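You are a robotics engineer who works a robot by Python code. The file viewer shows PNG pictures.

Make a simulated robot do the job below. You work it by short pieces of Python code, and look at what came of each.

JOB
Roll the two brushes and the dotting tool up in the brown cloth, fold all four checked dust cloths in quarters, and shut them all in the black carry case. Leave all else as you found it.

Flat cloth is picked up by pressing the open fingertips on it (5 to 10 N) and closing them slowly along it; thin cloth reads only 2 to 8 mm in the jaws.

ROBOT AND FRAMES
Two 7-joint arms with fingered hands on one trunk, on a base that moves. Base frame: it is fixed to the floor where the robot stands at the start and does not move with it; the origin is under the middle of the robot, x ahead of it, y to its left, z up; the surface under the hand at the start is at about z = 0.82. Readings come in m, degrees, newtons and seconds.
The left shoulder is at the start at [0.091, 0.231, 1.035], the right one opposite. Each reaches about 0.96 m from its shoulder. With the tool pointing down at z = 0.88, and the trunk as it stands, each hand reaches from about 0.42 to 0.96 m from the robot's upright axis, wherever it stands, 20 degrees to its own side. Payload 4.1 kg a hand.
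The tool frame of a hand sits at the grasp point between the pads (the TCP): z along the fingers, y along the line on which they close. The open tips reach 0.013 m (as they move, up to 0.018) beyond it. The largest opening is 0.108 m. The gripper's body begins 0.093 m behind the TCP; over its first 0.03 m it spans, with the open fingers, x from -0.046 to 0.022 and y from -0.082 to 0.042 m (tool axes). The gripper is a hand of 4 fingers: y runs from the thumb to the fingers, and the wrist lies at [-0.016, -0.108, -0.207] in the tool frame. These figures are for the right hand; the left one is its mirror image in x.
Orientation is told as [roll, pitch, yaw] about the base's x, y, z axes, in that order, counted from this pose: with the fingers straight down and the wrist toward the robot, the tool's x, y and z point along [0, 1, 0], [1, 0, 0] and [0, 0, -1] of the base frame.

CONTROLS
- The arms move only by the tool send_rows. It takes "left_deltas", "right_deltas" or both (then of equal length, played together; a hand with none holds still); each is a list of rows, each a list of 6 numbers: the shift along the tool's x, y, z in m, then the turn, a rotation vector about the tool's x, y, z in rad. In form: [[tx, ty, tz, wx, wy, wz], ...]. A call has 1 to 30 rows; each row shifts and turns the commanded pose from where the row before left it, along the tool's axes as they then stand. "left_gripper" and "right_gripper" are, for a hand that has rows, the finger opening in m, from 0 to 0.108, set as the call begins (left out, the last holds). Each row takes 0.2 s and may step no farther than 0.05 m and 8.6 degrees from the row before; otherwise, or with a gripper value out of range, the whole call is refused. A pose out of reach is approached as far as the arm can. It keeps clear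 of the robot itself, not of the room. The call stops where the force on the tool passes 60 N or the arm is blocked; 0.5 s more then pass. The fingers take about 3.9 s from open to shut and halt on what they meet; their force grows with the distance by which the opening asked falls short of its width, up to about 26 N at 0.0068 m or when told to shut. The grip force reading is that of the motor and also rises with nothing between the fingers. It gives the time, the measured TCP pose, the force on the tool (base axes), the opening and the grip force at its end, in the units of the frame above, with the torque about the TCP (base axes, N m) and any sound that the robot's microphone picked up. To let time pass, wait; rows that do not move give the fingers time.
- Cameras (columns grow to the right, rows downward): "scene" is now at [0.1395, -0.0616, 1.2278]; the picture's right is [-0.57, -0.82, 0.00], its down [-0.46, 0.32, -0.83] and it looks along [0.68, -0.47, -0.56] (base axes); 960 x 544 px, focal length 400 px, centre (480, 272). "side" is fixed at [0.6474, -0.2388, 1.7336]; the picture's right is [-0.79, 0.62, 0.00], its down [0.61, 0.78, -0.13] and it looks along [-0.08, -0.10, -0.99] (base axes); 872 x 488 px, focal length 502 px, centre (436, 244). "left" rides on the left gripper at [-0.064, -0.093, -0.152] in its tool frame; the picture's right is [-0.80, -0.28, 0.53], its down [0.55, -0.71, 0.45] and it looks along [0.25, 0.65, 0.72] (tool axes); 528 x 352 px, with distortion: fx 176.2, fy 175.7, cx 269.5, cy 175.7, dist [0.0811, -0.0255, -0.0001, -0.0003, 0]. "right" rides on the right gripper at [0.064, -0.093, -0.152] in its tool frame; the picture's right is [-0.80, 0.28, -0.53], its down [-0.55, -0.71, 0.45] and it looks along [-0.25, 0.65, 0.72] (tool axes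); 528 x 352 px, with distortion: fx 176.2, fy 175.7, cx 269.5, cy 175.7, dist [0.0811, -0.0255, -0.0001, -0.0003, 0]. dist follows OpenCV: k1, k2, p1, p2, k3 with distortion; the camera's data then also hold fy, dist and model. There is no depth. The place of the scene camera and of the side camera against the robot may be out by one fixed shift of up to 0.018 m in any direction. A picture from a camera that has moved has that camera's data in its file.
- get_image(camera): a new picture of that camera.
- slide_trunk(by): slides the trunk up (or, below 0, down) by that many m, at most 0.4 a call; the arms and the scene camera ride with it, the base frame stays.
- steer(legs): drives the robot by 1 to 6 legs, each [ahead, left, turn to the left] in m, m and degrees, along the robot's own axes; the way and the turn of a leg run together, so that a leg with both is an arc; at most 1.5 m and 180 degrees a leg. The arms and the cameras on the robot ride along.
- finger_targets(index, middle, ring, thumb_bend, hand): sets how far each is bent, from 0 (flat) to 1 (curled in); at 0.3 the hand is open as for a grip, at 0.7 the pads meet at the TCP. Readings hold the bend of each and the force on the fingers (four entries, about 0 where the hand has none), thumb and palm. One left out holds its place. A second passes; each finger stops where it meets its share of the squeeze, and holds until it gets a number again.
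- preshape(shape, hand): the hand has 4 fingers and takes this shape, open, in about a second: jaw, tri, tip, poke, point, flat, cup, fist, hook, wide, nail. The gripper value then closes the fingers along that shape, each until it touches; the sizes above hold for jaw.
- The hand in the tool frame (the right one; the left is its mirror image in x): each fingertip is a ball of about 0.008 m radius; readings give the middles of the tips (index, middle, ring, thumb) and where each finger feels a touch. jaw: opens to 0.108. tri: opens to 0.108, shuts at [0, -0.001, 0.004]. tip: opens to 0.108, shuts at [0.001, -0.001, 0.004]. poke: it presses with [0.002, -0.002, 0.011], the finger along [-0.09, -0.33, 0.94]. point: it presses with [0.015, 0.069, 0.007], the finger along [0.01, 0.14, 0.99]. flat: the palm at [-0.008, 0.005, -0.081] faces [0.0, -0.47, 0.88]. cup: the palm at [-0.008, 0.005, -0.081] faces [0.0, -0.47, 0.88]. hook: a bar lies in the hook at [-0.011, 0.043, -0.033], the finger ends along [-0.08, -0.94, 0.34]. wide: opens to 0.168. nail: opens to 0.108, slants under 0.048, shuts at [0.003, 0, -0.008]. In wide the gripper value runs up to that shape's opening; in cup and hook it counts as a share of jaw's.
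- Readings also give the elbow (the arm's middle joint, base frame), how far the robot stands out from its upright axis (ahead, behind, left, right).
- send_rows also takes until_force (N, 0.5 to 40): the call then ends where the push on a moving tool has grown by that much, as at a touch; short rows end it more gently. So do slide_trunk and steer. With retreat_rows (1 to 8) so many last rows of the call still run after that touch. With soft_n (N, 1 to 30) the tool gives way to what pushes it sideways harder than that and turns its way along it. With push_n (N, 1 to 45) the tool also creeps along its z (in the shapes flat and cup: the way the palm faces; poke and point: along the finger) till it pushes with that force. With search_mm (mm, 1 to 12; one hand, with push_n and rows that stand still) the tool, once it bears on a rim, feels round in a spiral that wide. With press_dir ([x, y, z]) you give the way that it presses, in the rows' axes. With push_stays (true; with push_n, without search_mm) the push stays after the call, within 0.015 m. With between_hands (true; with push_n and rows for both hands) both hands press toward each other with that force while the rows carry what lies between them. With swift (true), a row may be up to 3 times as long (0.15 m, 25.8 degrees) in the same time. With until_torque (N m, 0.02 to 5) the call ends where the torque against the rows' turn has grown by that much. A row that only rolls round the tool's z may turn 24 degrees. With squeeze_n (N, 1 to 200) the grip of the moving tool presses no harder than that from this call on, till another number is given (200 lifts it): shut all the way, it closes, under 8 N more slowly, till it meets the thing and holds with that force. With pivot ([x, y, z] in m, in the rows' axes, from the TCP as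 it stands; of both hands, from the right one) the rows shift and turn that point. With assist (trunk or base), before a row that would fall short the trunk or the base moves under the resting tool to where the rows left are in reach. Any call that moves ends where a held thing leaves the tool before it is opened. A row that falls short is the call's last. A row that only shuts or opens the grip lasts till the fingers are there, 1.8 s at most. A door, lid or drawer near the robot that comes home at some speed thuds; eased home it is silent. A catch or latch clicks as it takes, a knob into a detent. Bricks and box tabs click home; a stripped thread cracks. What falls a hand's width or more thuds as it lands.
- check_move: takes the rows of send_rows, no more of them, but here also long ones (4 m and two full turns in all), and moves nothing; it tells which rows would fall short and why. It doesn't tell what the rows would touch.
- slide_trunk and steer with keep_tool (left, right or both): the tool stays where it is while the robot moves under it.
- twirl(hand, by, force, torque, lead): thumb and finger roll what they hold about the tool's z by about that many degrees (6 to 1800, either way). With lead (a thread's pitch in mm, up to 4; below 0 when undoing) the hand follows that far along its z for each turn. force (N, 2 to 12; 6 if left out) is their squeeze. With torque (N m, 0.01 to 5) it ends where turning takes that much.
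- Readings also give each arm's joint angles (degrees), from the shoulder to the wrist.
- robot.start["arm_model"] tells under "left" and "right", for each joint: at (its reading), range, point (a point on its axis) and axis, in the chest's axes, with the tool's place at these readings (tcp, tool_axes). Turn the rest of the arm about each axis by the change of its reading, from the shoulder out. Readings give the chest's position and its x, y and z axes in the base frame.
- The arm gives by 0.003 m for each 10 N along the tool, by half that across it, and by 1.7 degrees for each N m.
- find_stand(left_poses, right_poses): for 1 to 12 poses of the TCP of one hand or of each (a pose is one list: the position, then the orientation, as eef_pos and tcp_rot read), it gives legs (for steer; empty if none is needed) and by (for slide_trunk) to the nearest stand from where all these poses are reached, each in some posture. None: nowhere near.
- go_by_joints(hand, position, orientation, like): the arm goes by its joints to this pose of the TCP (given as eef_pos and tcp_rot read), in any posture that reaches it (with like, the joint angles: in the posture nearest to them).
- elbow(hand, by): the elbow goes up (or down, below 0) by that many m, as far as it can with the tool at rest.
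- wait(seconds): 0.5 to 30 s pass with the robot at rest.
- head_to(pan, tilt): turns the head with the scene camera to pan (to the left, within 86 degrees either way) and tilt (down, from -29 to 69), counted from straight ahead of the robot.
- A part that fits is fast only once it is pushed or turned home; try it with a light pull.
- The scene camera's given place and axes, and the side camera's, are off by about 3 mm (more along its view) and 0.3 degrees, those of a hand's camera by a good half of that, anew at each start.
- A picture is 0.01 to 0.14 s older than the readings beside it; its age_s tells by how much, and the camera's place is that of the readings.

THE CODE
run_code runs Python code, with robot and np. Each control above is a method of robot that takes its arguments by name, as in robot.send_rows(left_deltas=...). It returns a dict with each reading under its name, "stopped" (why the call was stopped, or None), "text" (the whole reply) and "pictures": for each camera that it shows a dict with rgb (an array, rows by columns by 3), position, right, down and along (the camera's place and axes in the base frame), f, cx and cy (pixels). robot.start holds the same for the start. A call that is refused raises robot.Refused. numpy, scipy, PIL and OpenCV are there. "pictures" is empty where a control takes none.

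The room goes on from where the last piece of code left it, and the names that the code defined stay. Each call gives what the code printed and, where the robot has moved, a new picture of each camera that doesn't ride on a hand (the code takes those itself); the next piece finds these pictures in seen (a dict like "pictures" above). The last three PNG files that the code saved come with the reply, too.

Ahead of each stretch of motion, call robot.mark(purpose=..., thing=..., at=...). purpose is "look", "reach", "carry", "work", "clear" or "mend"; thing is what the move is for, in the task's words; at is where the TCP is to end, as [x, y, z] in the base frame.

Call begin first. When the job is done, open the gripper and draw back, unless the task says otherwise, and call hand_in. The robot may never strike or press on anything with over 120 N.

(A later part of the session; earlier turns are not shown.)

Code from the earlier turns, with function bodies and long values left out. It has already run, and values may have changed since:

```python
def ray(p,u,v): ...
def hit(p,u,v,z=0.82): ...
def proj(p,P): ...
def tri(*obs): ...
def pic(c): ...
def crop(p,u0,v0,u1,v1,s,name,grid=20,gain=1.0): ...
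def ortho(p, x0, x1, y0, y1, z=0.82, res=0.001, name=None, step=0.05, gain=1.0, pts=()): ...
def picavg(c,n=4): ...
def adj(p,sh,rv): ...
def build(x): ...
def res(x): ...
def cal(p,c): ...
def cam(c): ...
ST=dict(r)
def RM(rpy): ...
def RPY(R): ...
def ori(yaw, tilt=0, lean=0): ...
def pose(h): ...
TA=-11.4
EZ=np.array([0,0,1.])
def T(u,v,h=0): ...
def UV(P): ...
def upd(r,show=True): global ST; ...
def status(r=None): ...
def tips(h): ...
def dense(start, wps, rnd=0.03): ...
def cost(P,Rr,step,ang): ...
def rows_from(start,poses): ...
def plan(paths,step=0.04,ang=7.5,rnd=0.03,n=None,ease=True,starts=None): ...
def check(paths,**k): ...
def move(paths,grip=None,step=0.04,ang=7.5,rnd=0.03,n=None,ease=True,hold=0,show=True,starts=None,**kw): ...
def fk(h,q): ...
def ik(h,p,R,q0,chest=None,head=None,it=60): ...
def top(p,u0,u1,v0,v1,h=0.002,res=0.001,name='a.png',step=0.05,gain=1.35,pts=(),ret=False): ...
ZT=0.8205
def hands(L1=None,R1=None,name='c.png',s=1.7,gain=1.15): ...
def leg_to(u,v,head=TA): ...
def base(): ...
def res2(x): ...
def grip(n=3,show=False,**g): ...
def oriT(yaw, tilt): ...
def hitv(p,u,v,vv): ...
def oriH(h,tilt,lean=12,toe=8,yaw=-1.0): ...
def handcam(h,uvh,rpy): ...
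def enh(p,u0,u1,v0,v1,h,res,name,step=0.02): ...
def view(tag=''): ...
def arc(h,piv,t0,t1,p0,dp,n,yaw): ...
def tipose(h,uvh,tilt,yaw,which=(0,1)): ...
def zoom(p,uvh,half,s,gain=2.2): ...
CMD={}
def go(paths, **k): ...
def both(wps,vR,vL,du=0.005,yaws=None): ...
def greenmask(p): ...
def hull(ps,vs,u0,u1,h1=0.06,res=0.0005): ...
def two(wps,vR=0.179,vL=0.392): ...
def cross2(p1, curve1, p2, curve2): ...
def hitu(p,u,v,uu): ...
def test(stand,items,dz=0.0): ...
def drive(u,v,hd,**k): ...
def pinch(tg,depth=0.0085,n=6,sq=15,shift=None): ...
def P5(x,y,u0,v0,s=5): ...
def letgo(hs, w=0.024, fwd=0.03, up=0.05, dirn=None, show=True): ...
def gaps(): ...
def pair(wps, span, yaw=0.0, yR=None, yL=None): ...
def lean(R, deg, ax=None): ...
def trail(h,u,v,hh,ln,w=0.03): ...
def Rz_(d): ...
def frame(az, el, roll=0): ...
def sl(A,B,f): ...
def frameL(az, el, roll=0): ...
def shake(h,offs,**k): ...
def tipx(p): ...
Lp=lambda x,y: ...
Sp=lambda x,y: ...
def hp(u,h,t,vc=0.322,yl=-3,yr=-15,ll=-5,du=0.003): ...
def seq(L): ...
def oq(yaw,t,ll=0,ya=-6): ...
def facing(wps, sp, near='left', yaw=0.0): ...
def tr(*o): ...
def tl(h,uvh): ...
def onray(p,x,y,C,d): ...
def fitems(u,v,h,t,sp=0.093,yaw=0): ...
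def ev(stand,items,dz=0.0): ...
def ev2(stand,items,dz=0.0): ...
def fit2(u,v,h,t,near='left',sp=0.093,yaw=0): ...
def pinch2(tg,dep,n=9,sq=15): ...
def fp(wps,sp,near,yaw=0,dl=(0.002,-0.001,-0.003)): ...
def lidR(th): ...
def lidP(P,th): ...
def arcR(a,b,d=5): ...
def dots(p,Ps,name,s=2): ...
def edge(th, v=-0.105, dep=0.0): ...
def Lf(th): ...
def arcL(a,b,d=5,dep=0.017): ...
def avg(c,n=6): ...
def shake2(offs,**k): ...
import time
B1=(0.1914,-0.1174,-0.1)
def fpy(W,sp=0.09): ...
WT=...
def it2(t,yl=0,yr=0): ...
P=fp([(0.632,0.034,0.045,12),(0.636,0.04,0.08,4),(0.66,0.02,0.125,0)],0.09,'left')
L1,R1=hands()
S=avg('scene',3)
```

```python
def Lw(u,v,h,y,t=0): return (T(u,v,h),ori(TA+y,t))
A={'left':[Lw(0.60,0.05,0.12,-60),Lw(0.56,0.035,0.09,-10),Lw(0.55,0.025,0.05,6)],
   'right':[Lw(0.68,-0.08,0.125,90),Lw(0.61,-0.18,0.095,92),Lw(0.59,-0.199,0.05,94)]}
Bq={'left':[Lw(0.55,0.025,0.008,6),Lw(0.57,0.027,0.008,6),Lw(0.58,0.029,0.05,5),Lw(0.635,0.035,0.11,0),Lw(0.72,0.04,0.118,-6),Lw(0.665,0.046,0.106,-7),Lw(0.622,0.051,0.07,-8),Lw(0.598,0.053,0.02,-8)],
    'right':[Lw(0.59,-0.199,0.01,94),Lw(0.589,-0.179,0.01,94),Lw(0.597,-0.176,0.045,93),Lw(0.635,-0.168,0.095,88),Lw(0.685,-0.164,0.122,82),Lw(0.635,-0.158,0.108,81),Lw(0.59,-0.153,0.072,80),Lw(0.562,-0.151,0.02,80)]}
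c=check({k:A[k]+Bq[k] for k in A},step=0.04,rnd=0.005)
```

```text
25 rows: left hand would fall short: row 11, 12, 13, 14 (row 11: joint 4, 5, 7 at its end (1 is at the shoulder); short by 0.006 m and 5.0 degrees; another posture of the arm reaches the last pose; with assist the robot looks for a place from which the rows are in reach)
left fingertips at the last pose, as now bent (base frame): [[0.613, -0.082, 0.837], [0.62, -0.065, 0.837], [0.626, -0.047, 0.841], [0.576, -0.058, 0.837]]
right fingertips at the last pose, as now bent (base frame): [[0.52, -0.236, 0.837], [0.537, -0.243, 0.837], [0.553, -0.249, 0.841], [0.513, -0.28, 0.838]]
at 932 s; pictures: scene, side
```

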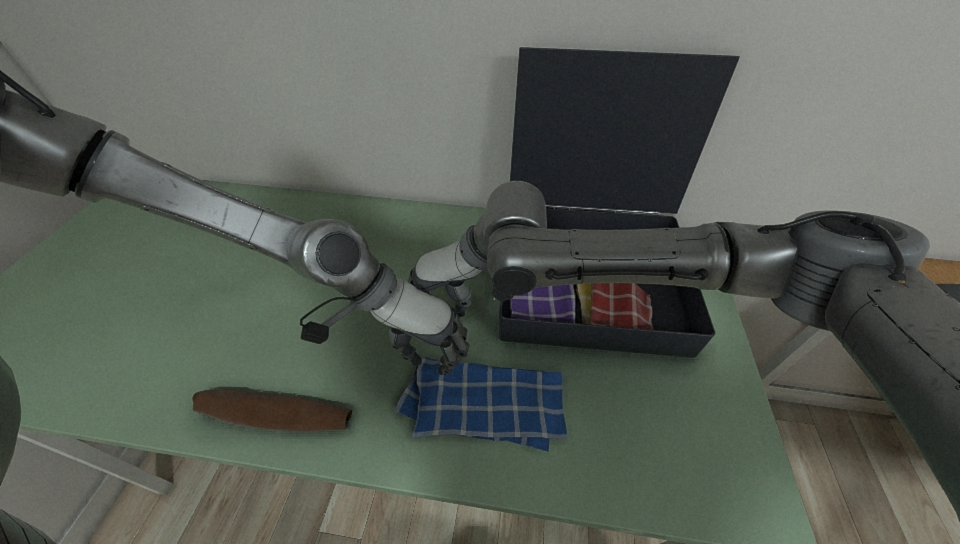

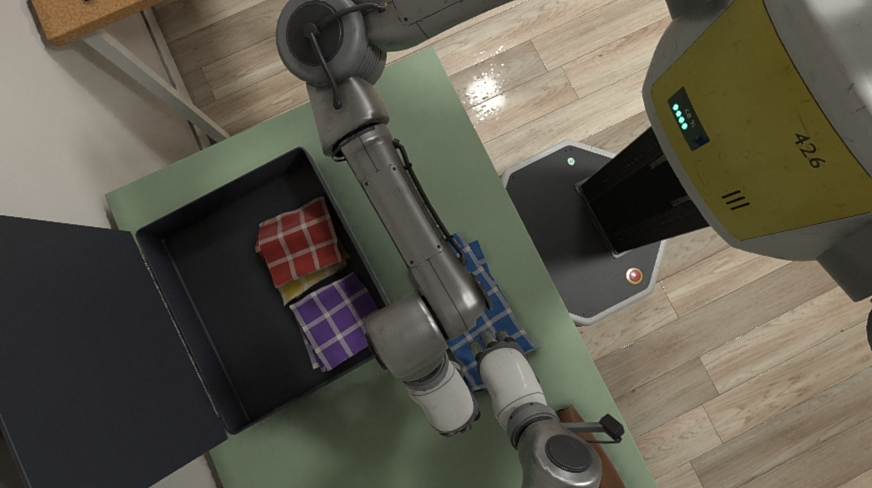

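```python
robot.mark(purpose='mend',thing='blue checked dust cloth (square the first fold)',at=T(0.55,0.025,0.008).tolist())
r=upd(robot.slide_trunk(by=0.09,keep_tool='both')); CMD.clear()
c=check({k:A[k]+Bq[k] for k in A},step=0.04,rnd=0.005)
if 'every row' in c['text']:
    r=go(A,step=0.035,rnd=0.03,grip={'left':0.04,'right':0.04})
    L1,R1=hands()
    top(L1,0.50,0.66,-0.05,0.11,h=0.004,res=0.00022,name='a.png',step=0.01,gain=1.6)
    top(R1,0.52,0.68,-0.26,-0.10,h=0.004,res=0.00022,name='b.png',step=0.01,gain=1.3)
```

```text
t 933.9 stopped: None
  l uvh [0.6168 0.0203 0.122 ] rpy [-0.1, 0.1, -101.3] F [-0.8, 0.7, -4.5] w 0.0276 g 0.0 ff [0.0, 0.0, 0.0, 0.1, 0.0, 0.1]
  r uvh [0.7035 0.0201 0.1252] rpy [0.2, 0.0, 79.0] F [1.2, -0.4, -1.2] w 0.0267 g 0.1 ff [0.0, 0.1, 0.0, 0.0, 0.0, 0.1]
25 rows: every row is in reach
left fingertips at the last pose, as now bent (base frame): [[0.612, -0.082, 0.838], [0.619, -0.065, 0.838], [0.626, -0.047, 0.842], [0.576, -0.058, 0.839]]
right fingertips at the last pose, as now bent (base frame): [[0.52, -0.236, 0.837], [0.538, -0.243, 0.837], [0.554, -0.249, 0.841], [0.514, -0.279, 0.838]]
t 937.9 stopped: None
  l uvh [0.5502 0.0242 0.0508] rpy [0.2, -0.1, -5.6] F [-1.1, 0.2, 0.3] w 0.0403 g 0.1 ff [0.1, 0.0, 0.0, 0.1, 0.0, 0.0]
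  r uvh [ 0.5895 -0.1988  0.0503] rpy [0.1, -0.2, 82.3] F [2.5, 0.9, 1.3] w 0.04 g 0.0 ff [0.0, 0.0, 0.1, 0.1, 0.0, 0.0]
  > left joints allow a turn about the tool's z of: [360.0, -50.0]
  > right joints allow a turn about the tool's z of: [130.0, -240.0]
at 938 s; pictures: scene, side, c.png, a.png, b.png
```

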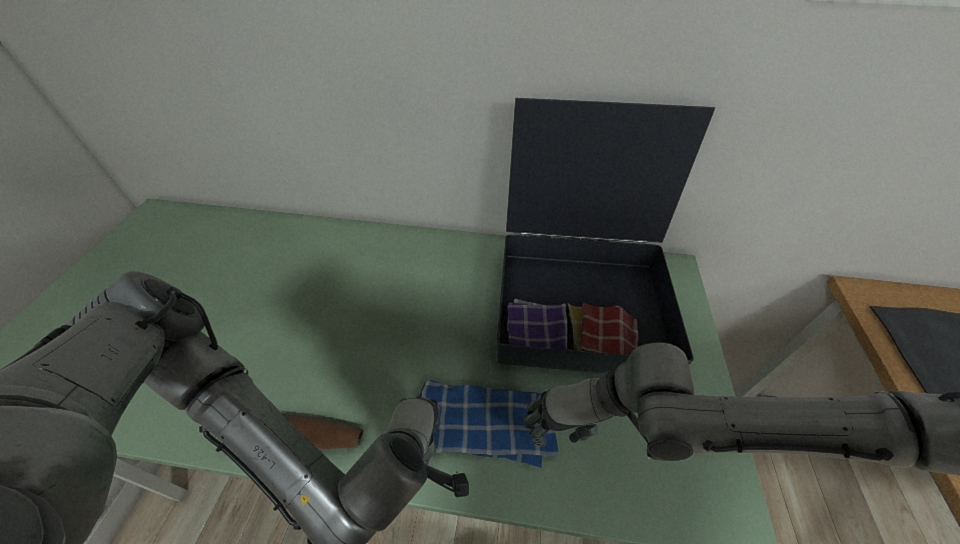

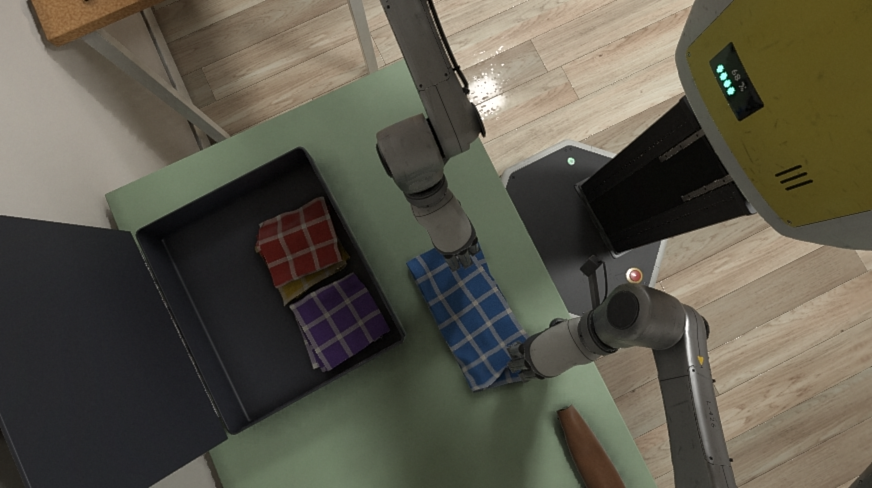

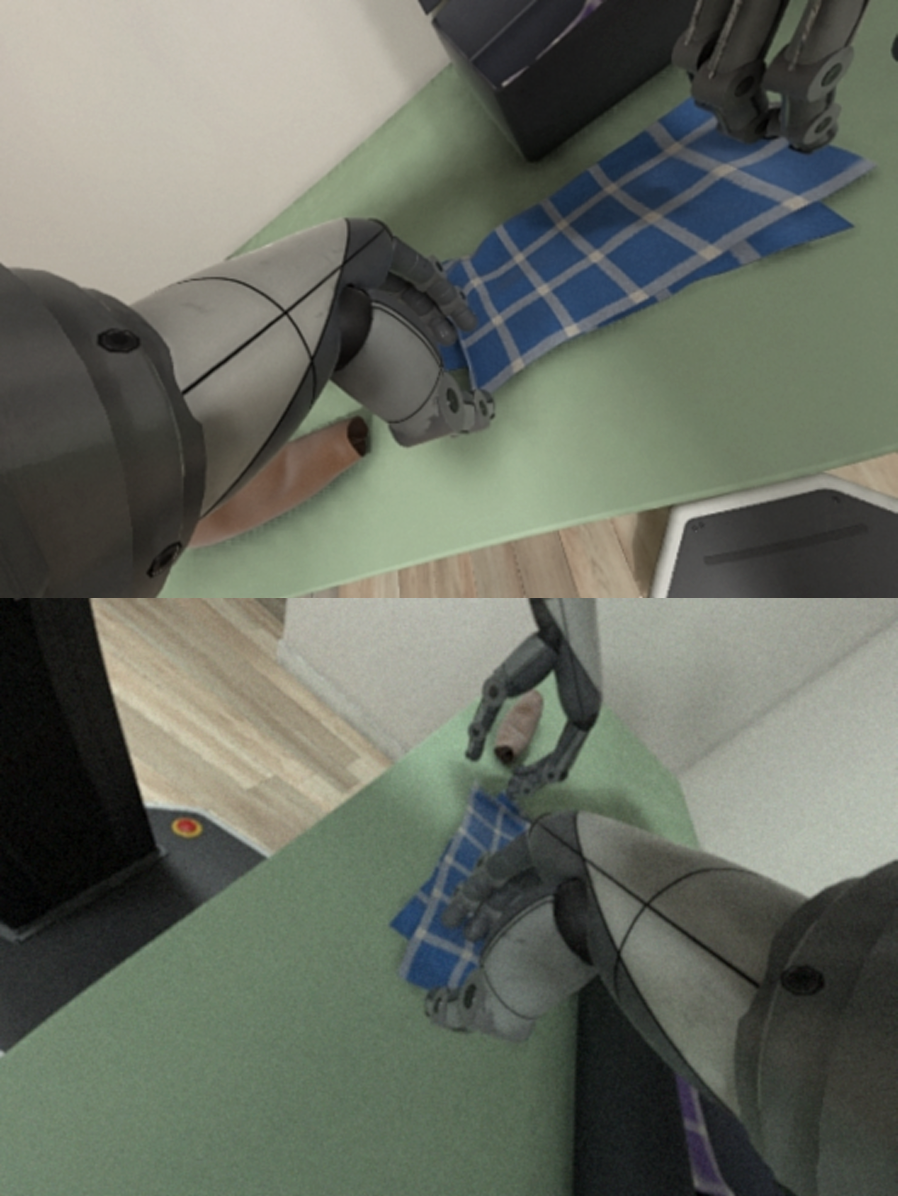

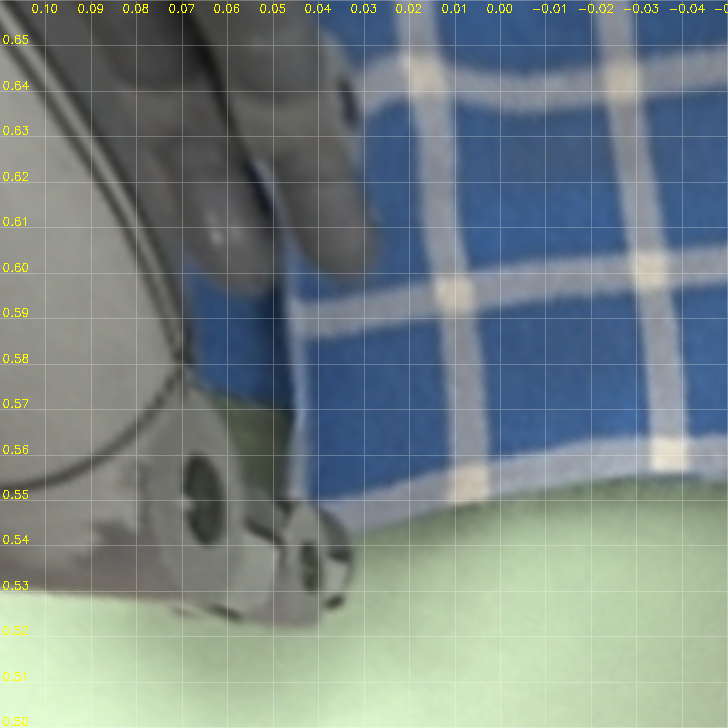

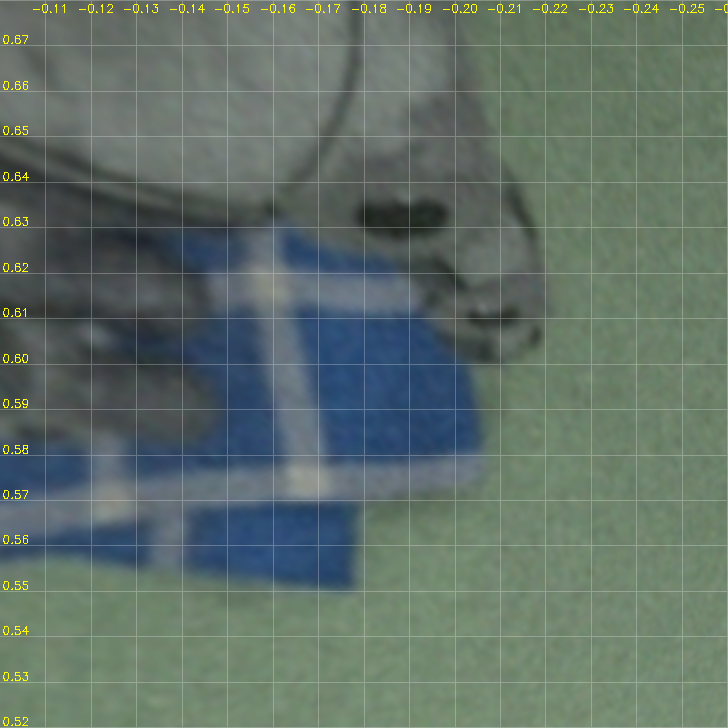

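```python
RL=ori(TA+6); RR=ori(TA+94)
pl0=T(0.550,0.021,0.009); pr0=T(0.590,-0.200,0.009)
go({'left':[(pl0+0.013*EZ,RL)],'right':[(pr0+0.013*EZ,RR)]},step=0.014,show=False)
go({'left':[(pl0,RL)],'right':[(pr0,RR)]},step=0.005,ease=False)
pl1=pl0+0.02*RL[:,1]; pr1=pr0+0.02*RR[:,1]
r=go({'left':[(pl1,RL)],'right':[(pr1,RR)]},n=7,ease=False,hold=2,grip={'left':0,'right':0},squeeze_n=15)
gaps()
L1,R1=hands()
```

```text
t 940.2 stopped: None
  l uvh [0.5504 0.0202 0.0131] rpy [0.1, -0.5, -5.5] F [0.4, 2.1, 8.4] w 0.0409 g 0.0 ff [0.0, 0.0, 0.0, 0.1, 0.0, 0.0]
  r uvh [ 0.5899 -0.1984  0.0133] rpy [-0.1, -0.4, 82.4] F [2.4, -0.9, 9.6] w 0.04 g 0.0 ff [0.0, 0.0, 0.1, 0.1, 0.0, 0.1]
  > left joints allow a turn about the tool's z of: [360.0, -50.0]
  > right joints allow a turn about the tool's z of: [130.0, -240.0]
t 942.5 stopped: None
  l uvh [0.5715 0.0224 0.0141] rpy [0.1, -0.3, -5.5] F [-0.1, -0.2, 9.7] w 0.0 g 14.7 ff [0.1, 0.0, 0.0, 0.0, 2.6, 0.0]
  r uvh [ 0.5891 -0.1773  0.0139] rpy [-0.1, -0.3, 82.4] F [1.4, 2.3, 8.5] w 0.0 g 15.6 ff [0.0, 0.0, 0.0, 0.0, 0.0, 0.0]
  > left joints allow a turn about the tool's z of: [360.0, -60.0]
  > right joints allow a turn about the tool's z of: [120.0, -240.0]
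gaps {'left': (0.0133, 14.7), 'right': (0.0152, 15.6)}
at 943 s; pictures: scene, side, c.png
```

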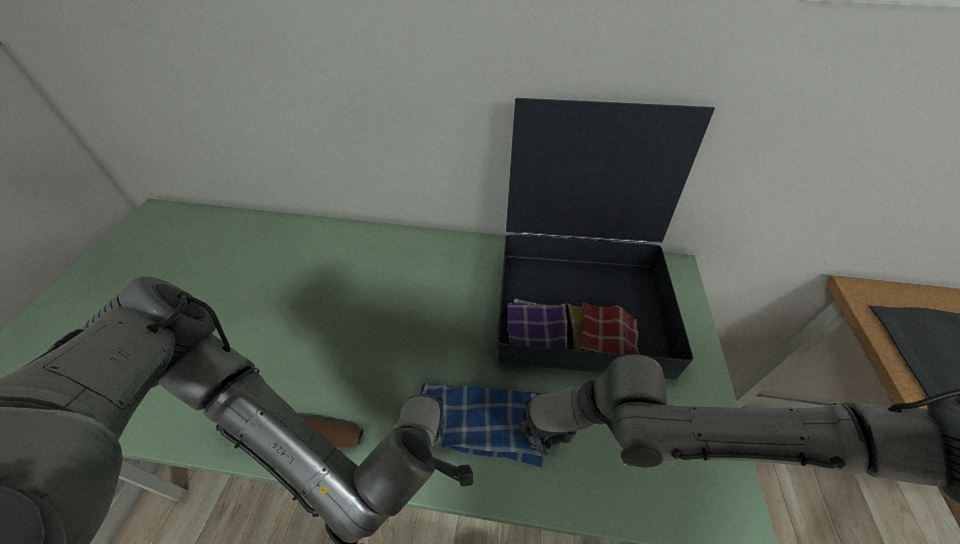

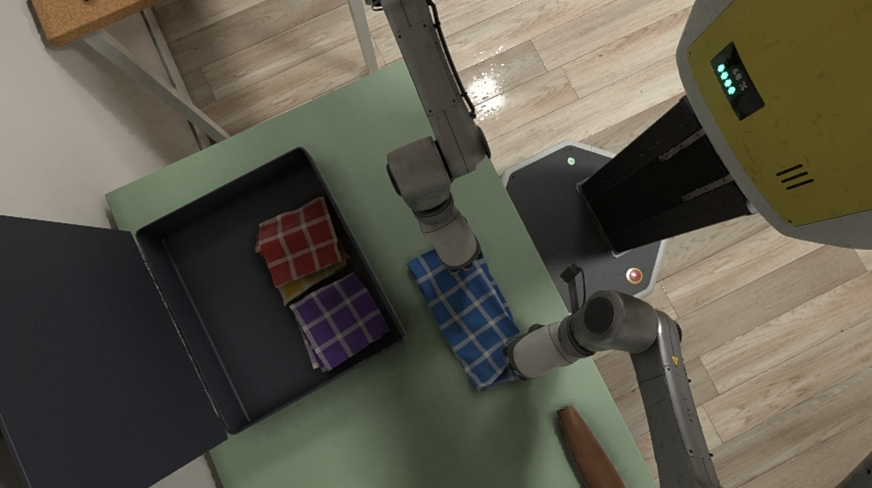

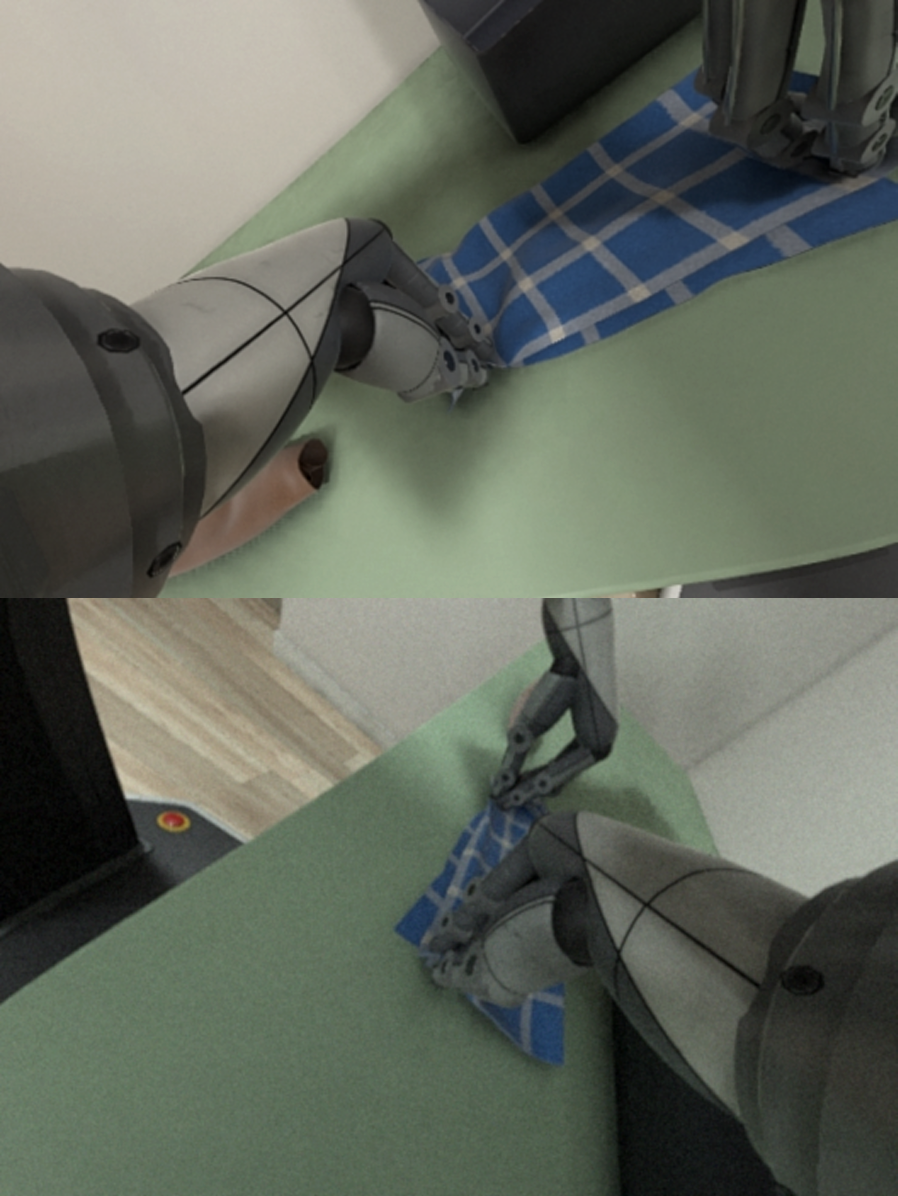

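```python
r=go({'left':[Lw(0.578,0.025,0.048,5)],'right':[Lw(0.596,-0.177,0.046,93)]},step=0.012)
gaps(); time.sleep(0.3)
L1,R1=hands()
crop(L1,220,120,400,260,5,'a.png',gain=1.4); crop(R1,200,90,360,280,5,'b.png',gain=1.4)
```

```text
t 944.7 stopped: None
  l uvh [0.5779 0.0245 0.0493] rpy [0.0, 0.1, -6.5] F [-0.5, 1.3, -2.5] w 0.0 g 3.0 ff [0.0, 0.1, 0.1, 0.0, 0.0, 0.1]
  r uvh [ 0.5958 -0.1764  0.0472] rpy [0.1, -0.1, 81.3] F [1.6, -0.9, -1.5] w 0.0 g 15.1 ff [0.0, 0.0, 0.0, 0.1, 0.1, 0.0]
  > left joints allow a turn about the tool's z of: [360.0, -50.0]
  > right joints allow a turn about the tool's z of: [120.0, -240.0]
gaps {'left': (0.0062, 3.0), 'right': (0.0118, 15.1)}
at 946 s; pictures: scene, side, c.png, a.png, b.png
```

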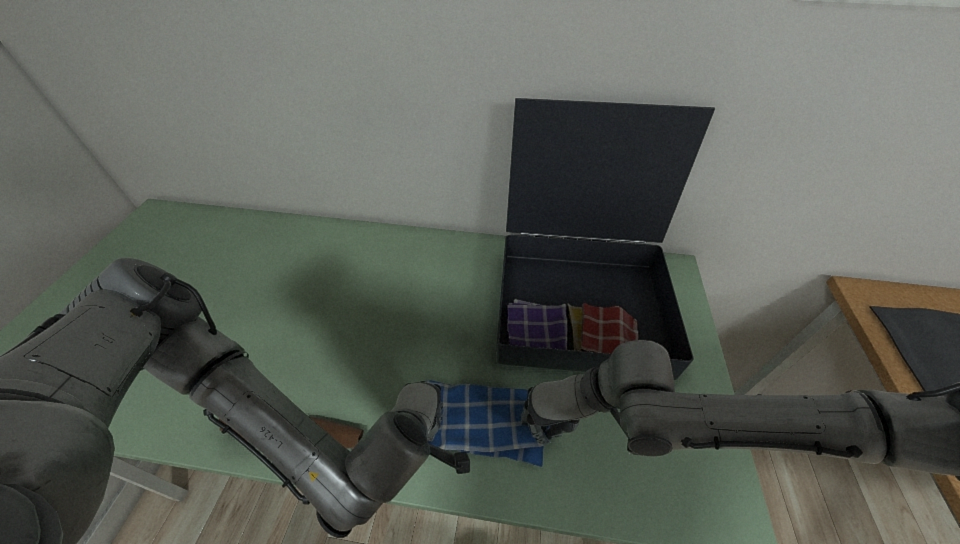

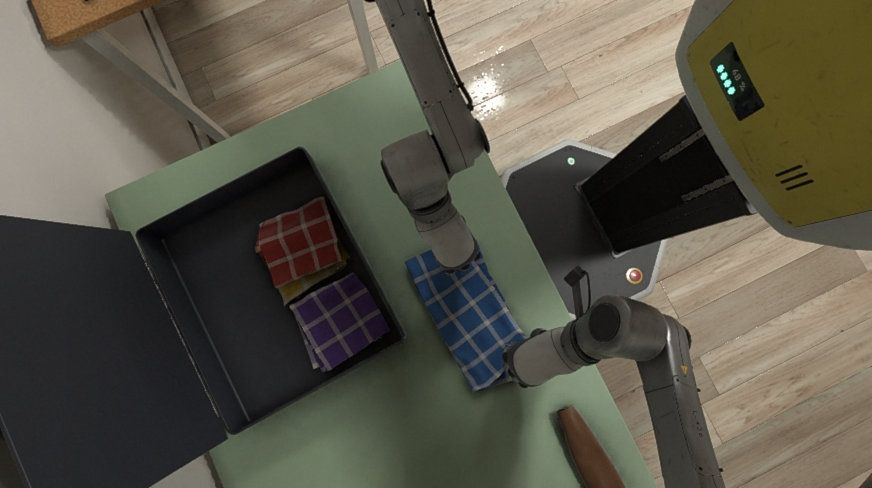

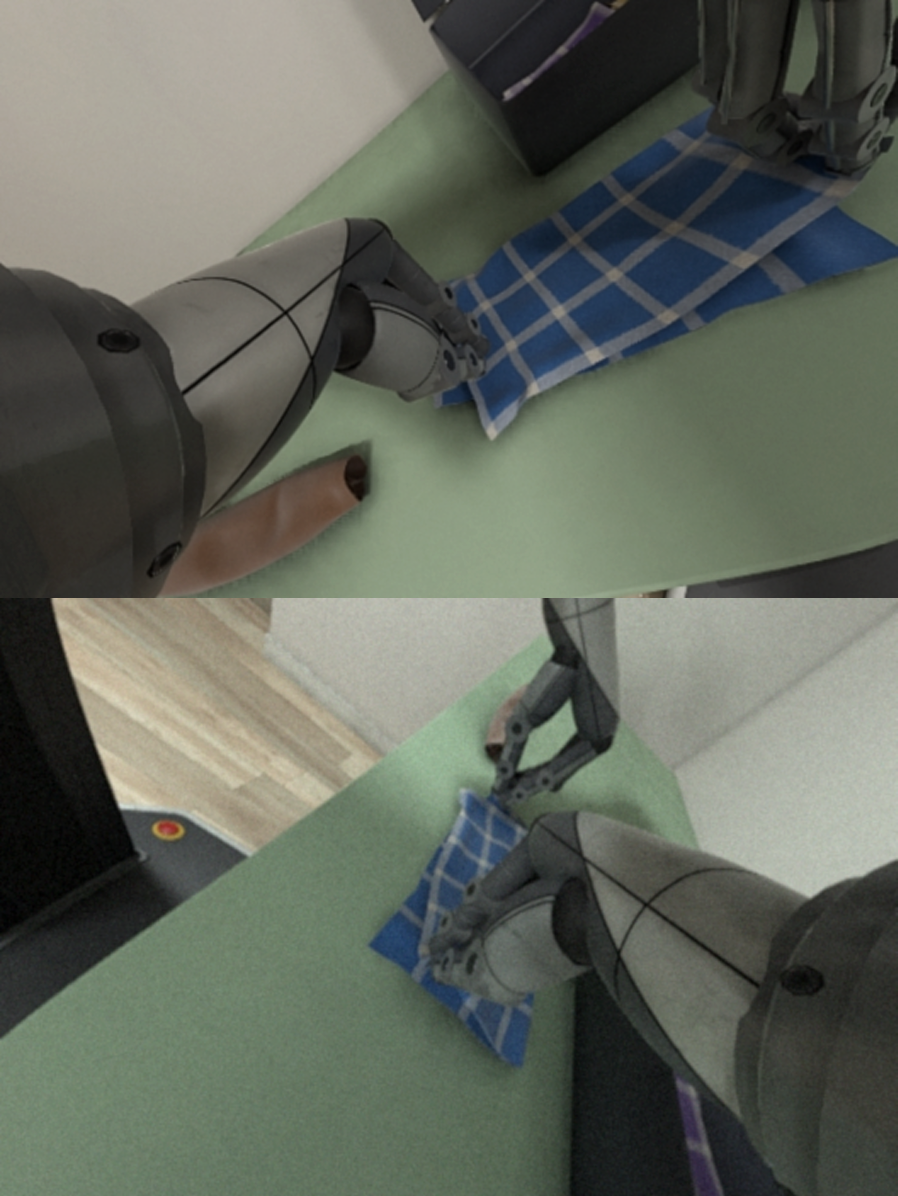

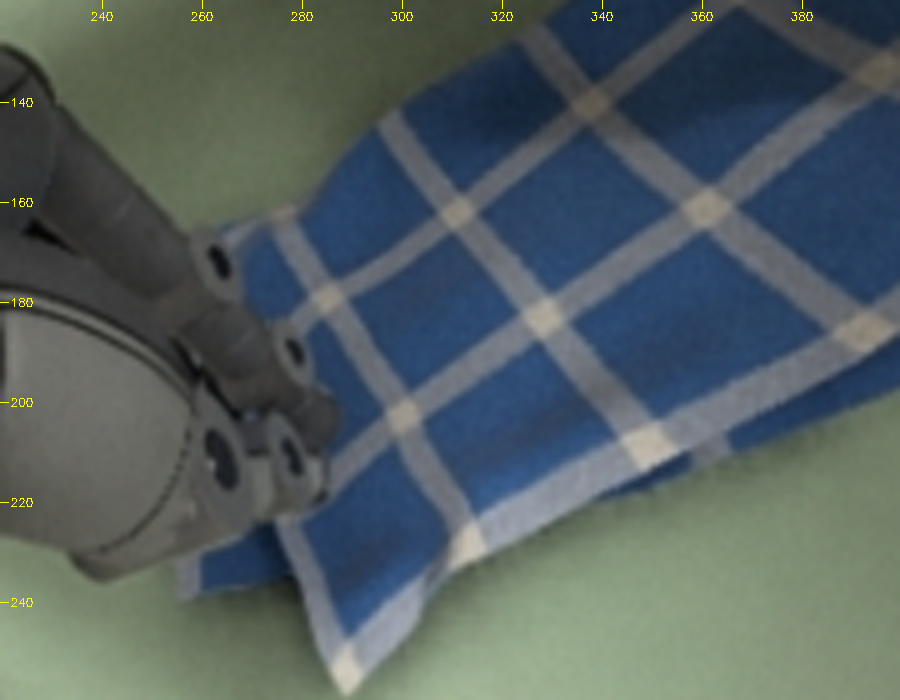

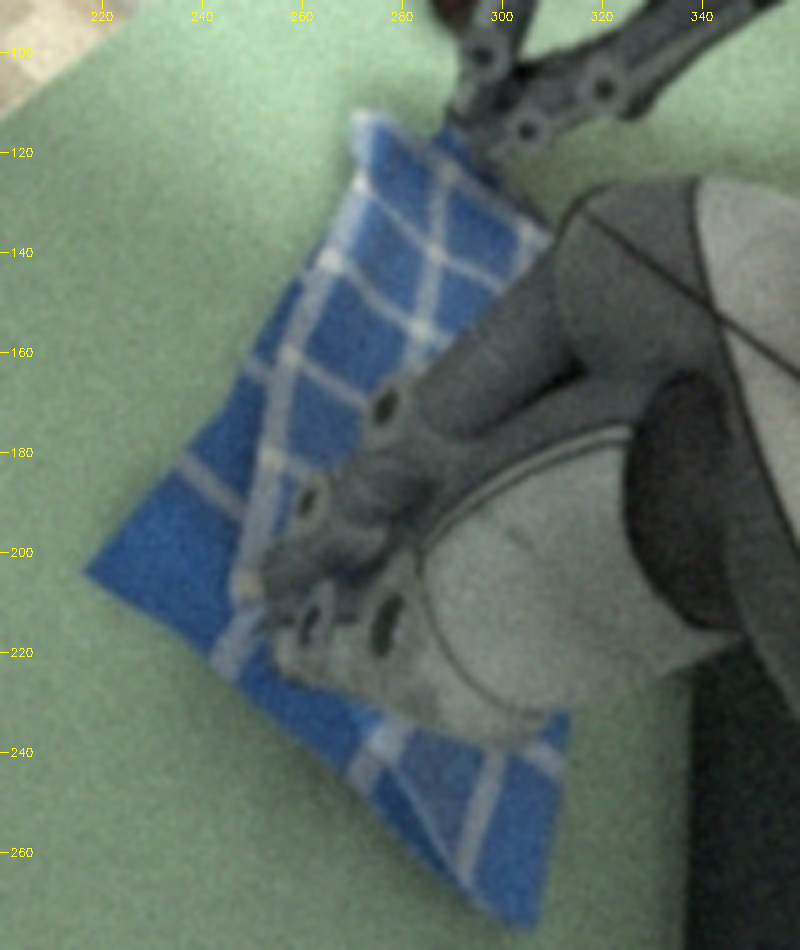

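```python
D=cam('side')
print('C3'); tr((L1,289,258),(R1,272,112))
print('stripe1 edge'); tr((L1,314,231),(R1,272,126))
print('stripe2 edge'); tr((L1,349,212),(R1,265,141))
print('cross'); tr((L1,300,203),(R1,287,140))
print('C4',UV(hit(L1,256,239,ZT+0.003)).round(3),'C1',UV(hit(R1,217,204,ZT+0.003)).round(3))
top(L1,0.50,0.66,-0.05,0.11,h=0.006,res=0.00022,name='a.png',step=0.01,gain=1.6)
```

```text
C3
[0.543 0.04  0.008] [0.0021 0.0021]
stripe1 edge
[0.557 0.002 0.01 ] [0.0015 0.0015]
stripe2 edge
[ 0.561 -0.04   0.007] [0.0009 0.0009]
cross
[0.597 0.006 0.005] [0.0006 0.0006]
C4 [0.579 0.081 0.003] C1 [ 0.553 -0.178  0.003]
at 946 s; pictures: a.png
```

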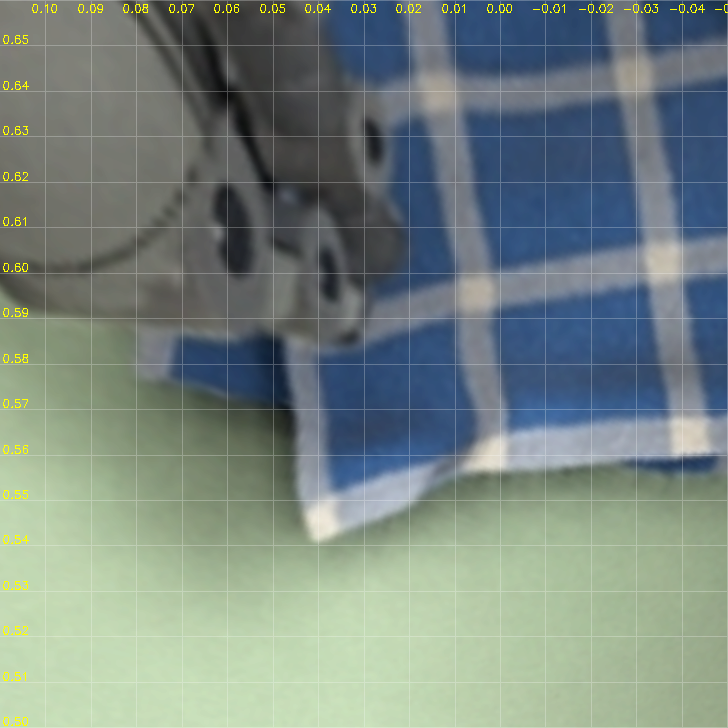

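```python
RL=ori(TA+6)
pl0=T(0.554,0.028,0.009)
go({'left':[(pl0+0.028*EZ,RL),(pl0+0.016*EZ,RL)]},n=9,grip={'left':0.052},show=False)
go({'left':[(pl0,RL)]},step=0.005,ease=False)
pl1=pl0+0.026*RL[:,1]
r=go({'left':[(pl1,RL)]},n=9,ease=False,hold=2,grip={'left':0},squeeze_n=15)
gaps()
r=go({'left':[Lw(0.588,0.033,0.046,5)]},step=0.01)
gaps(); time.sleep(0.3)
L1,R1=hands()
```

```text
t 949.3 stopped: None
  l uvh [0.5546 0.0278 0.0133] rpy [0.0, -0.4, -5.5] F [-0.8, 1.5, 7.7] w 0.0518 g 0.0 ff [0.0, 0.1, 0.0, 0.0, 0.0, 0.1]
  r uvh [ 0.5953 -0.1765  0.0468] rpy [0.1, -0.1, 81.3] F [2.5, 0.1, -1.1] w 0.0 g 15.0 ff [0.0, 0.1, 0.0, 0.1, 0.0, 0.1]
  > left joints allow a turn about the tool's z of: [360.0, -60.0]
t 952.0 stopped: None
  l uvh [0.5798 0.0301 0.014 ] rpy [0.1, 0.0, -5.5] F [-2.2, 1.2, 8.2] w 0.0 g 15.1 ff [0.1, 0.0, 0.1, 0.0, 0.0, 0.0]
  r uvh [ 0.5951 -0.1767  0.0471] rpy [0.1, -0.1, 81.3] F [1.6, -0.1, -2.4] w 0.0 g 14.9 ff [0.1, 0.0, 0.1, 0.1, 0.0, 0.0]
  > left joints allow a turn about the tool's z of: [360.0, -60.0]
gaps {'left': (0.0173, 15.1), 'right': (0.0118, 14.9)}
t 953.5 stopped: None
  l uvh [0.5887 0.0327 0.0477] rpy [0.1, 0.3, -6.5] F [-1.1, 1.4, -3.5] w 0.0 g 14.6 ff [0.1, 0.1, 0.0, 0.0, 0.0, 0.0]
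  r uvh [ 0.5957 -0.1764  0.047 ] rpy [0.1, -0.1, 81.3] F [2.1, 0.1, -1.8] w 0.0 g 14.9 ff [0.0, 0.0, 0.0, 0.0, 0.0, 0.0]
  > left joints allow a turn about the tool's z of: [360.0, -60.0]
gaps {'left': (0.0117, 14.6), 'right': (0.0118, 14.9)}
at 953 s; pictures: scene, side, c.png
```

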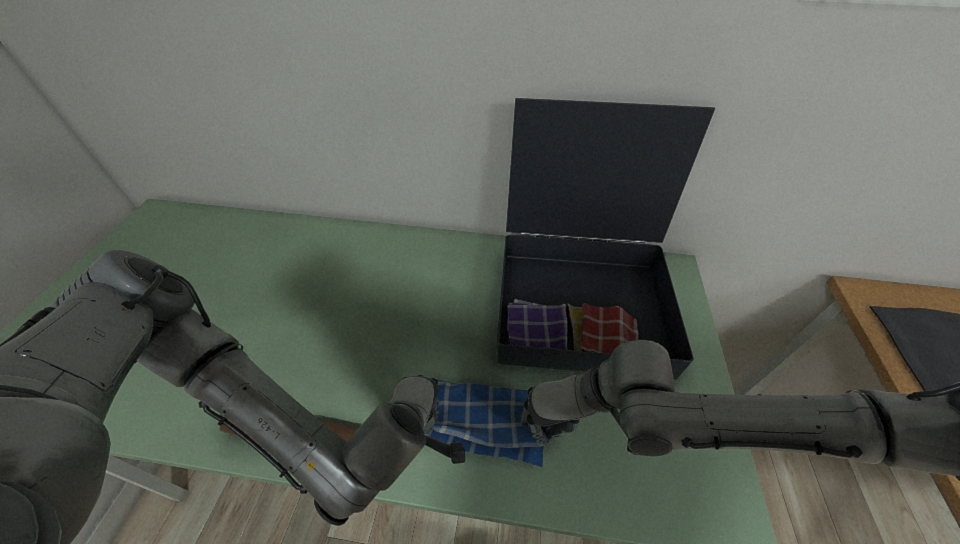

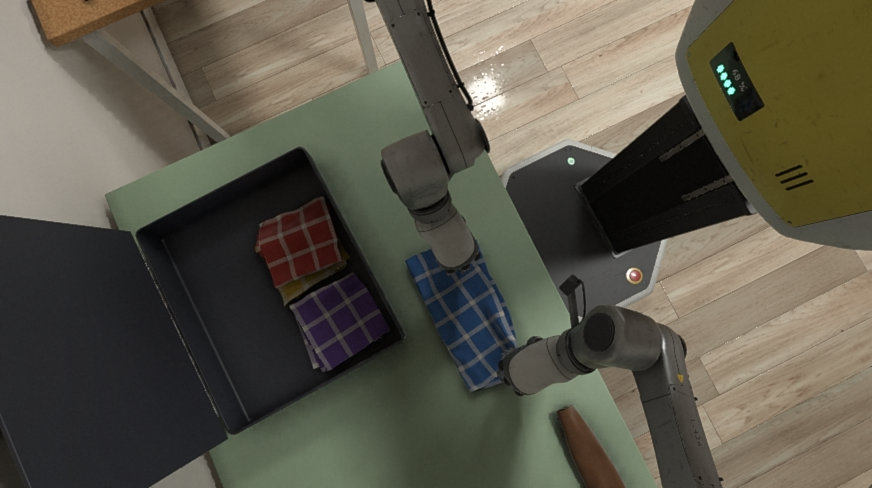

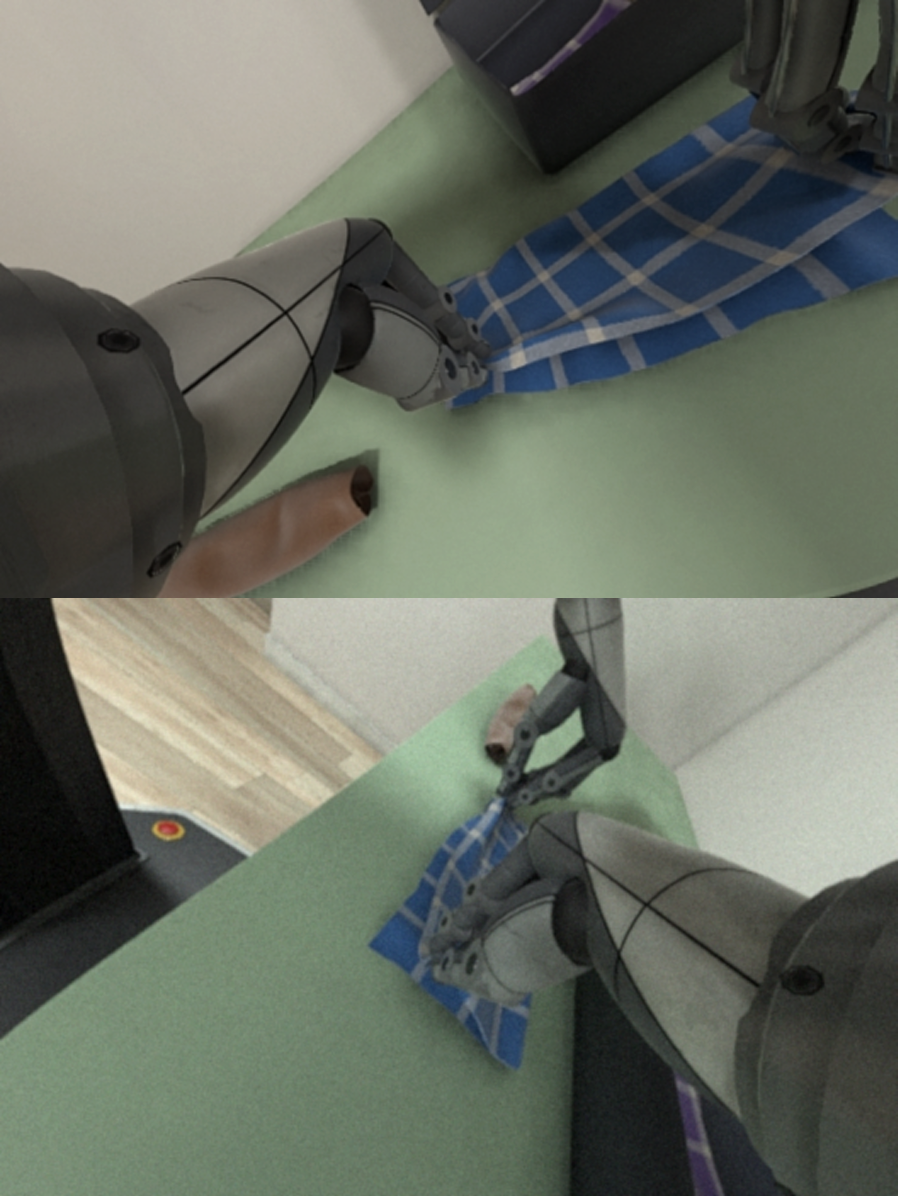

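```python
P={'left':[Lw(0.64,0.038,0.10,0),Lw(0.718,0.043,0.116,-7),Lw(0.672,0.048,0.104,-8),Lw(0.635,0.052,0.073,-8),Lw(0.618,0.054,0.042,-8)],
   'right':[Lw(0.635,-0.17,0.098,87),Lw(0.688,-0.166,0.125,81),Lw(0.64,-0.161,0.112,80),Lw(0.60,-0.157,0.077,80),Lw(0.581,-0.155,0.042,80)]}
c=check(P,step=0.016,rnd=0.008)
if 'every row' in c['text']:
    r=go(P,step=0.016,rnd=0.008)
    gaps(); time.sleep(0.4)
    L1,R1=hands(); D=cam('side'); S=cam('scene')
    top(L1,0.50,0.76,-0.24,0.14,h=0.003,res=0.00035,name='a.png',step=0.02,gain=1.6)
    top(D,0.50,0.76,-0.24,0.14,h=0.003,res=0.00035,name='b.png',step=0.02,gain=1.5)
```

```text
19 rows: every row is in reach
left fingertips at the last pose, as now bent (base frame): [[0.616, -0.078, 0.857], [0.623, -0.061, 0.859], [0.625, -0.042, 0.861], [0.608, -0.067, 0.858]]
right fingertips at the last pose, as now bent (base frame): [[0.531, -0.26, 0.857], [0.55, -0.267, 0.857], [0.564, -0.277, 0.862], [0.535, -0.274, 0.858]]
t 958.0 stopped: None
  l uvh [0.6184 0.0537 0.0432] rpy [0.1, 0.1, -19.4] F [-0.1, 0.1, -2.0] w 0.0 g 14.7 ff [0.1, 0.0, 0.0, 0.1, 0.0, 0.0]
  r uvh [ 0.5803 -0.1542  0.043 ] rpy [-0.2, -0.2, 68.7] F [3.0, 0.0, -0.1] w 0.0 g 15.3 ff [0.0, 0.0, 0.1, 0.1, 0.1, 0.0]
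  > left joints allow a turn about the tool's z of: [350.0, -80.0]
  > right joints allow a turn about the tool's z of: [130.0, -260.0]
gaps {'left': (0.011, 14.7), 'right': (0.0118, 15.3)}
at 958 s; pictures: scene, side, c.png, a.png, b.png
```

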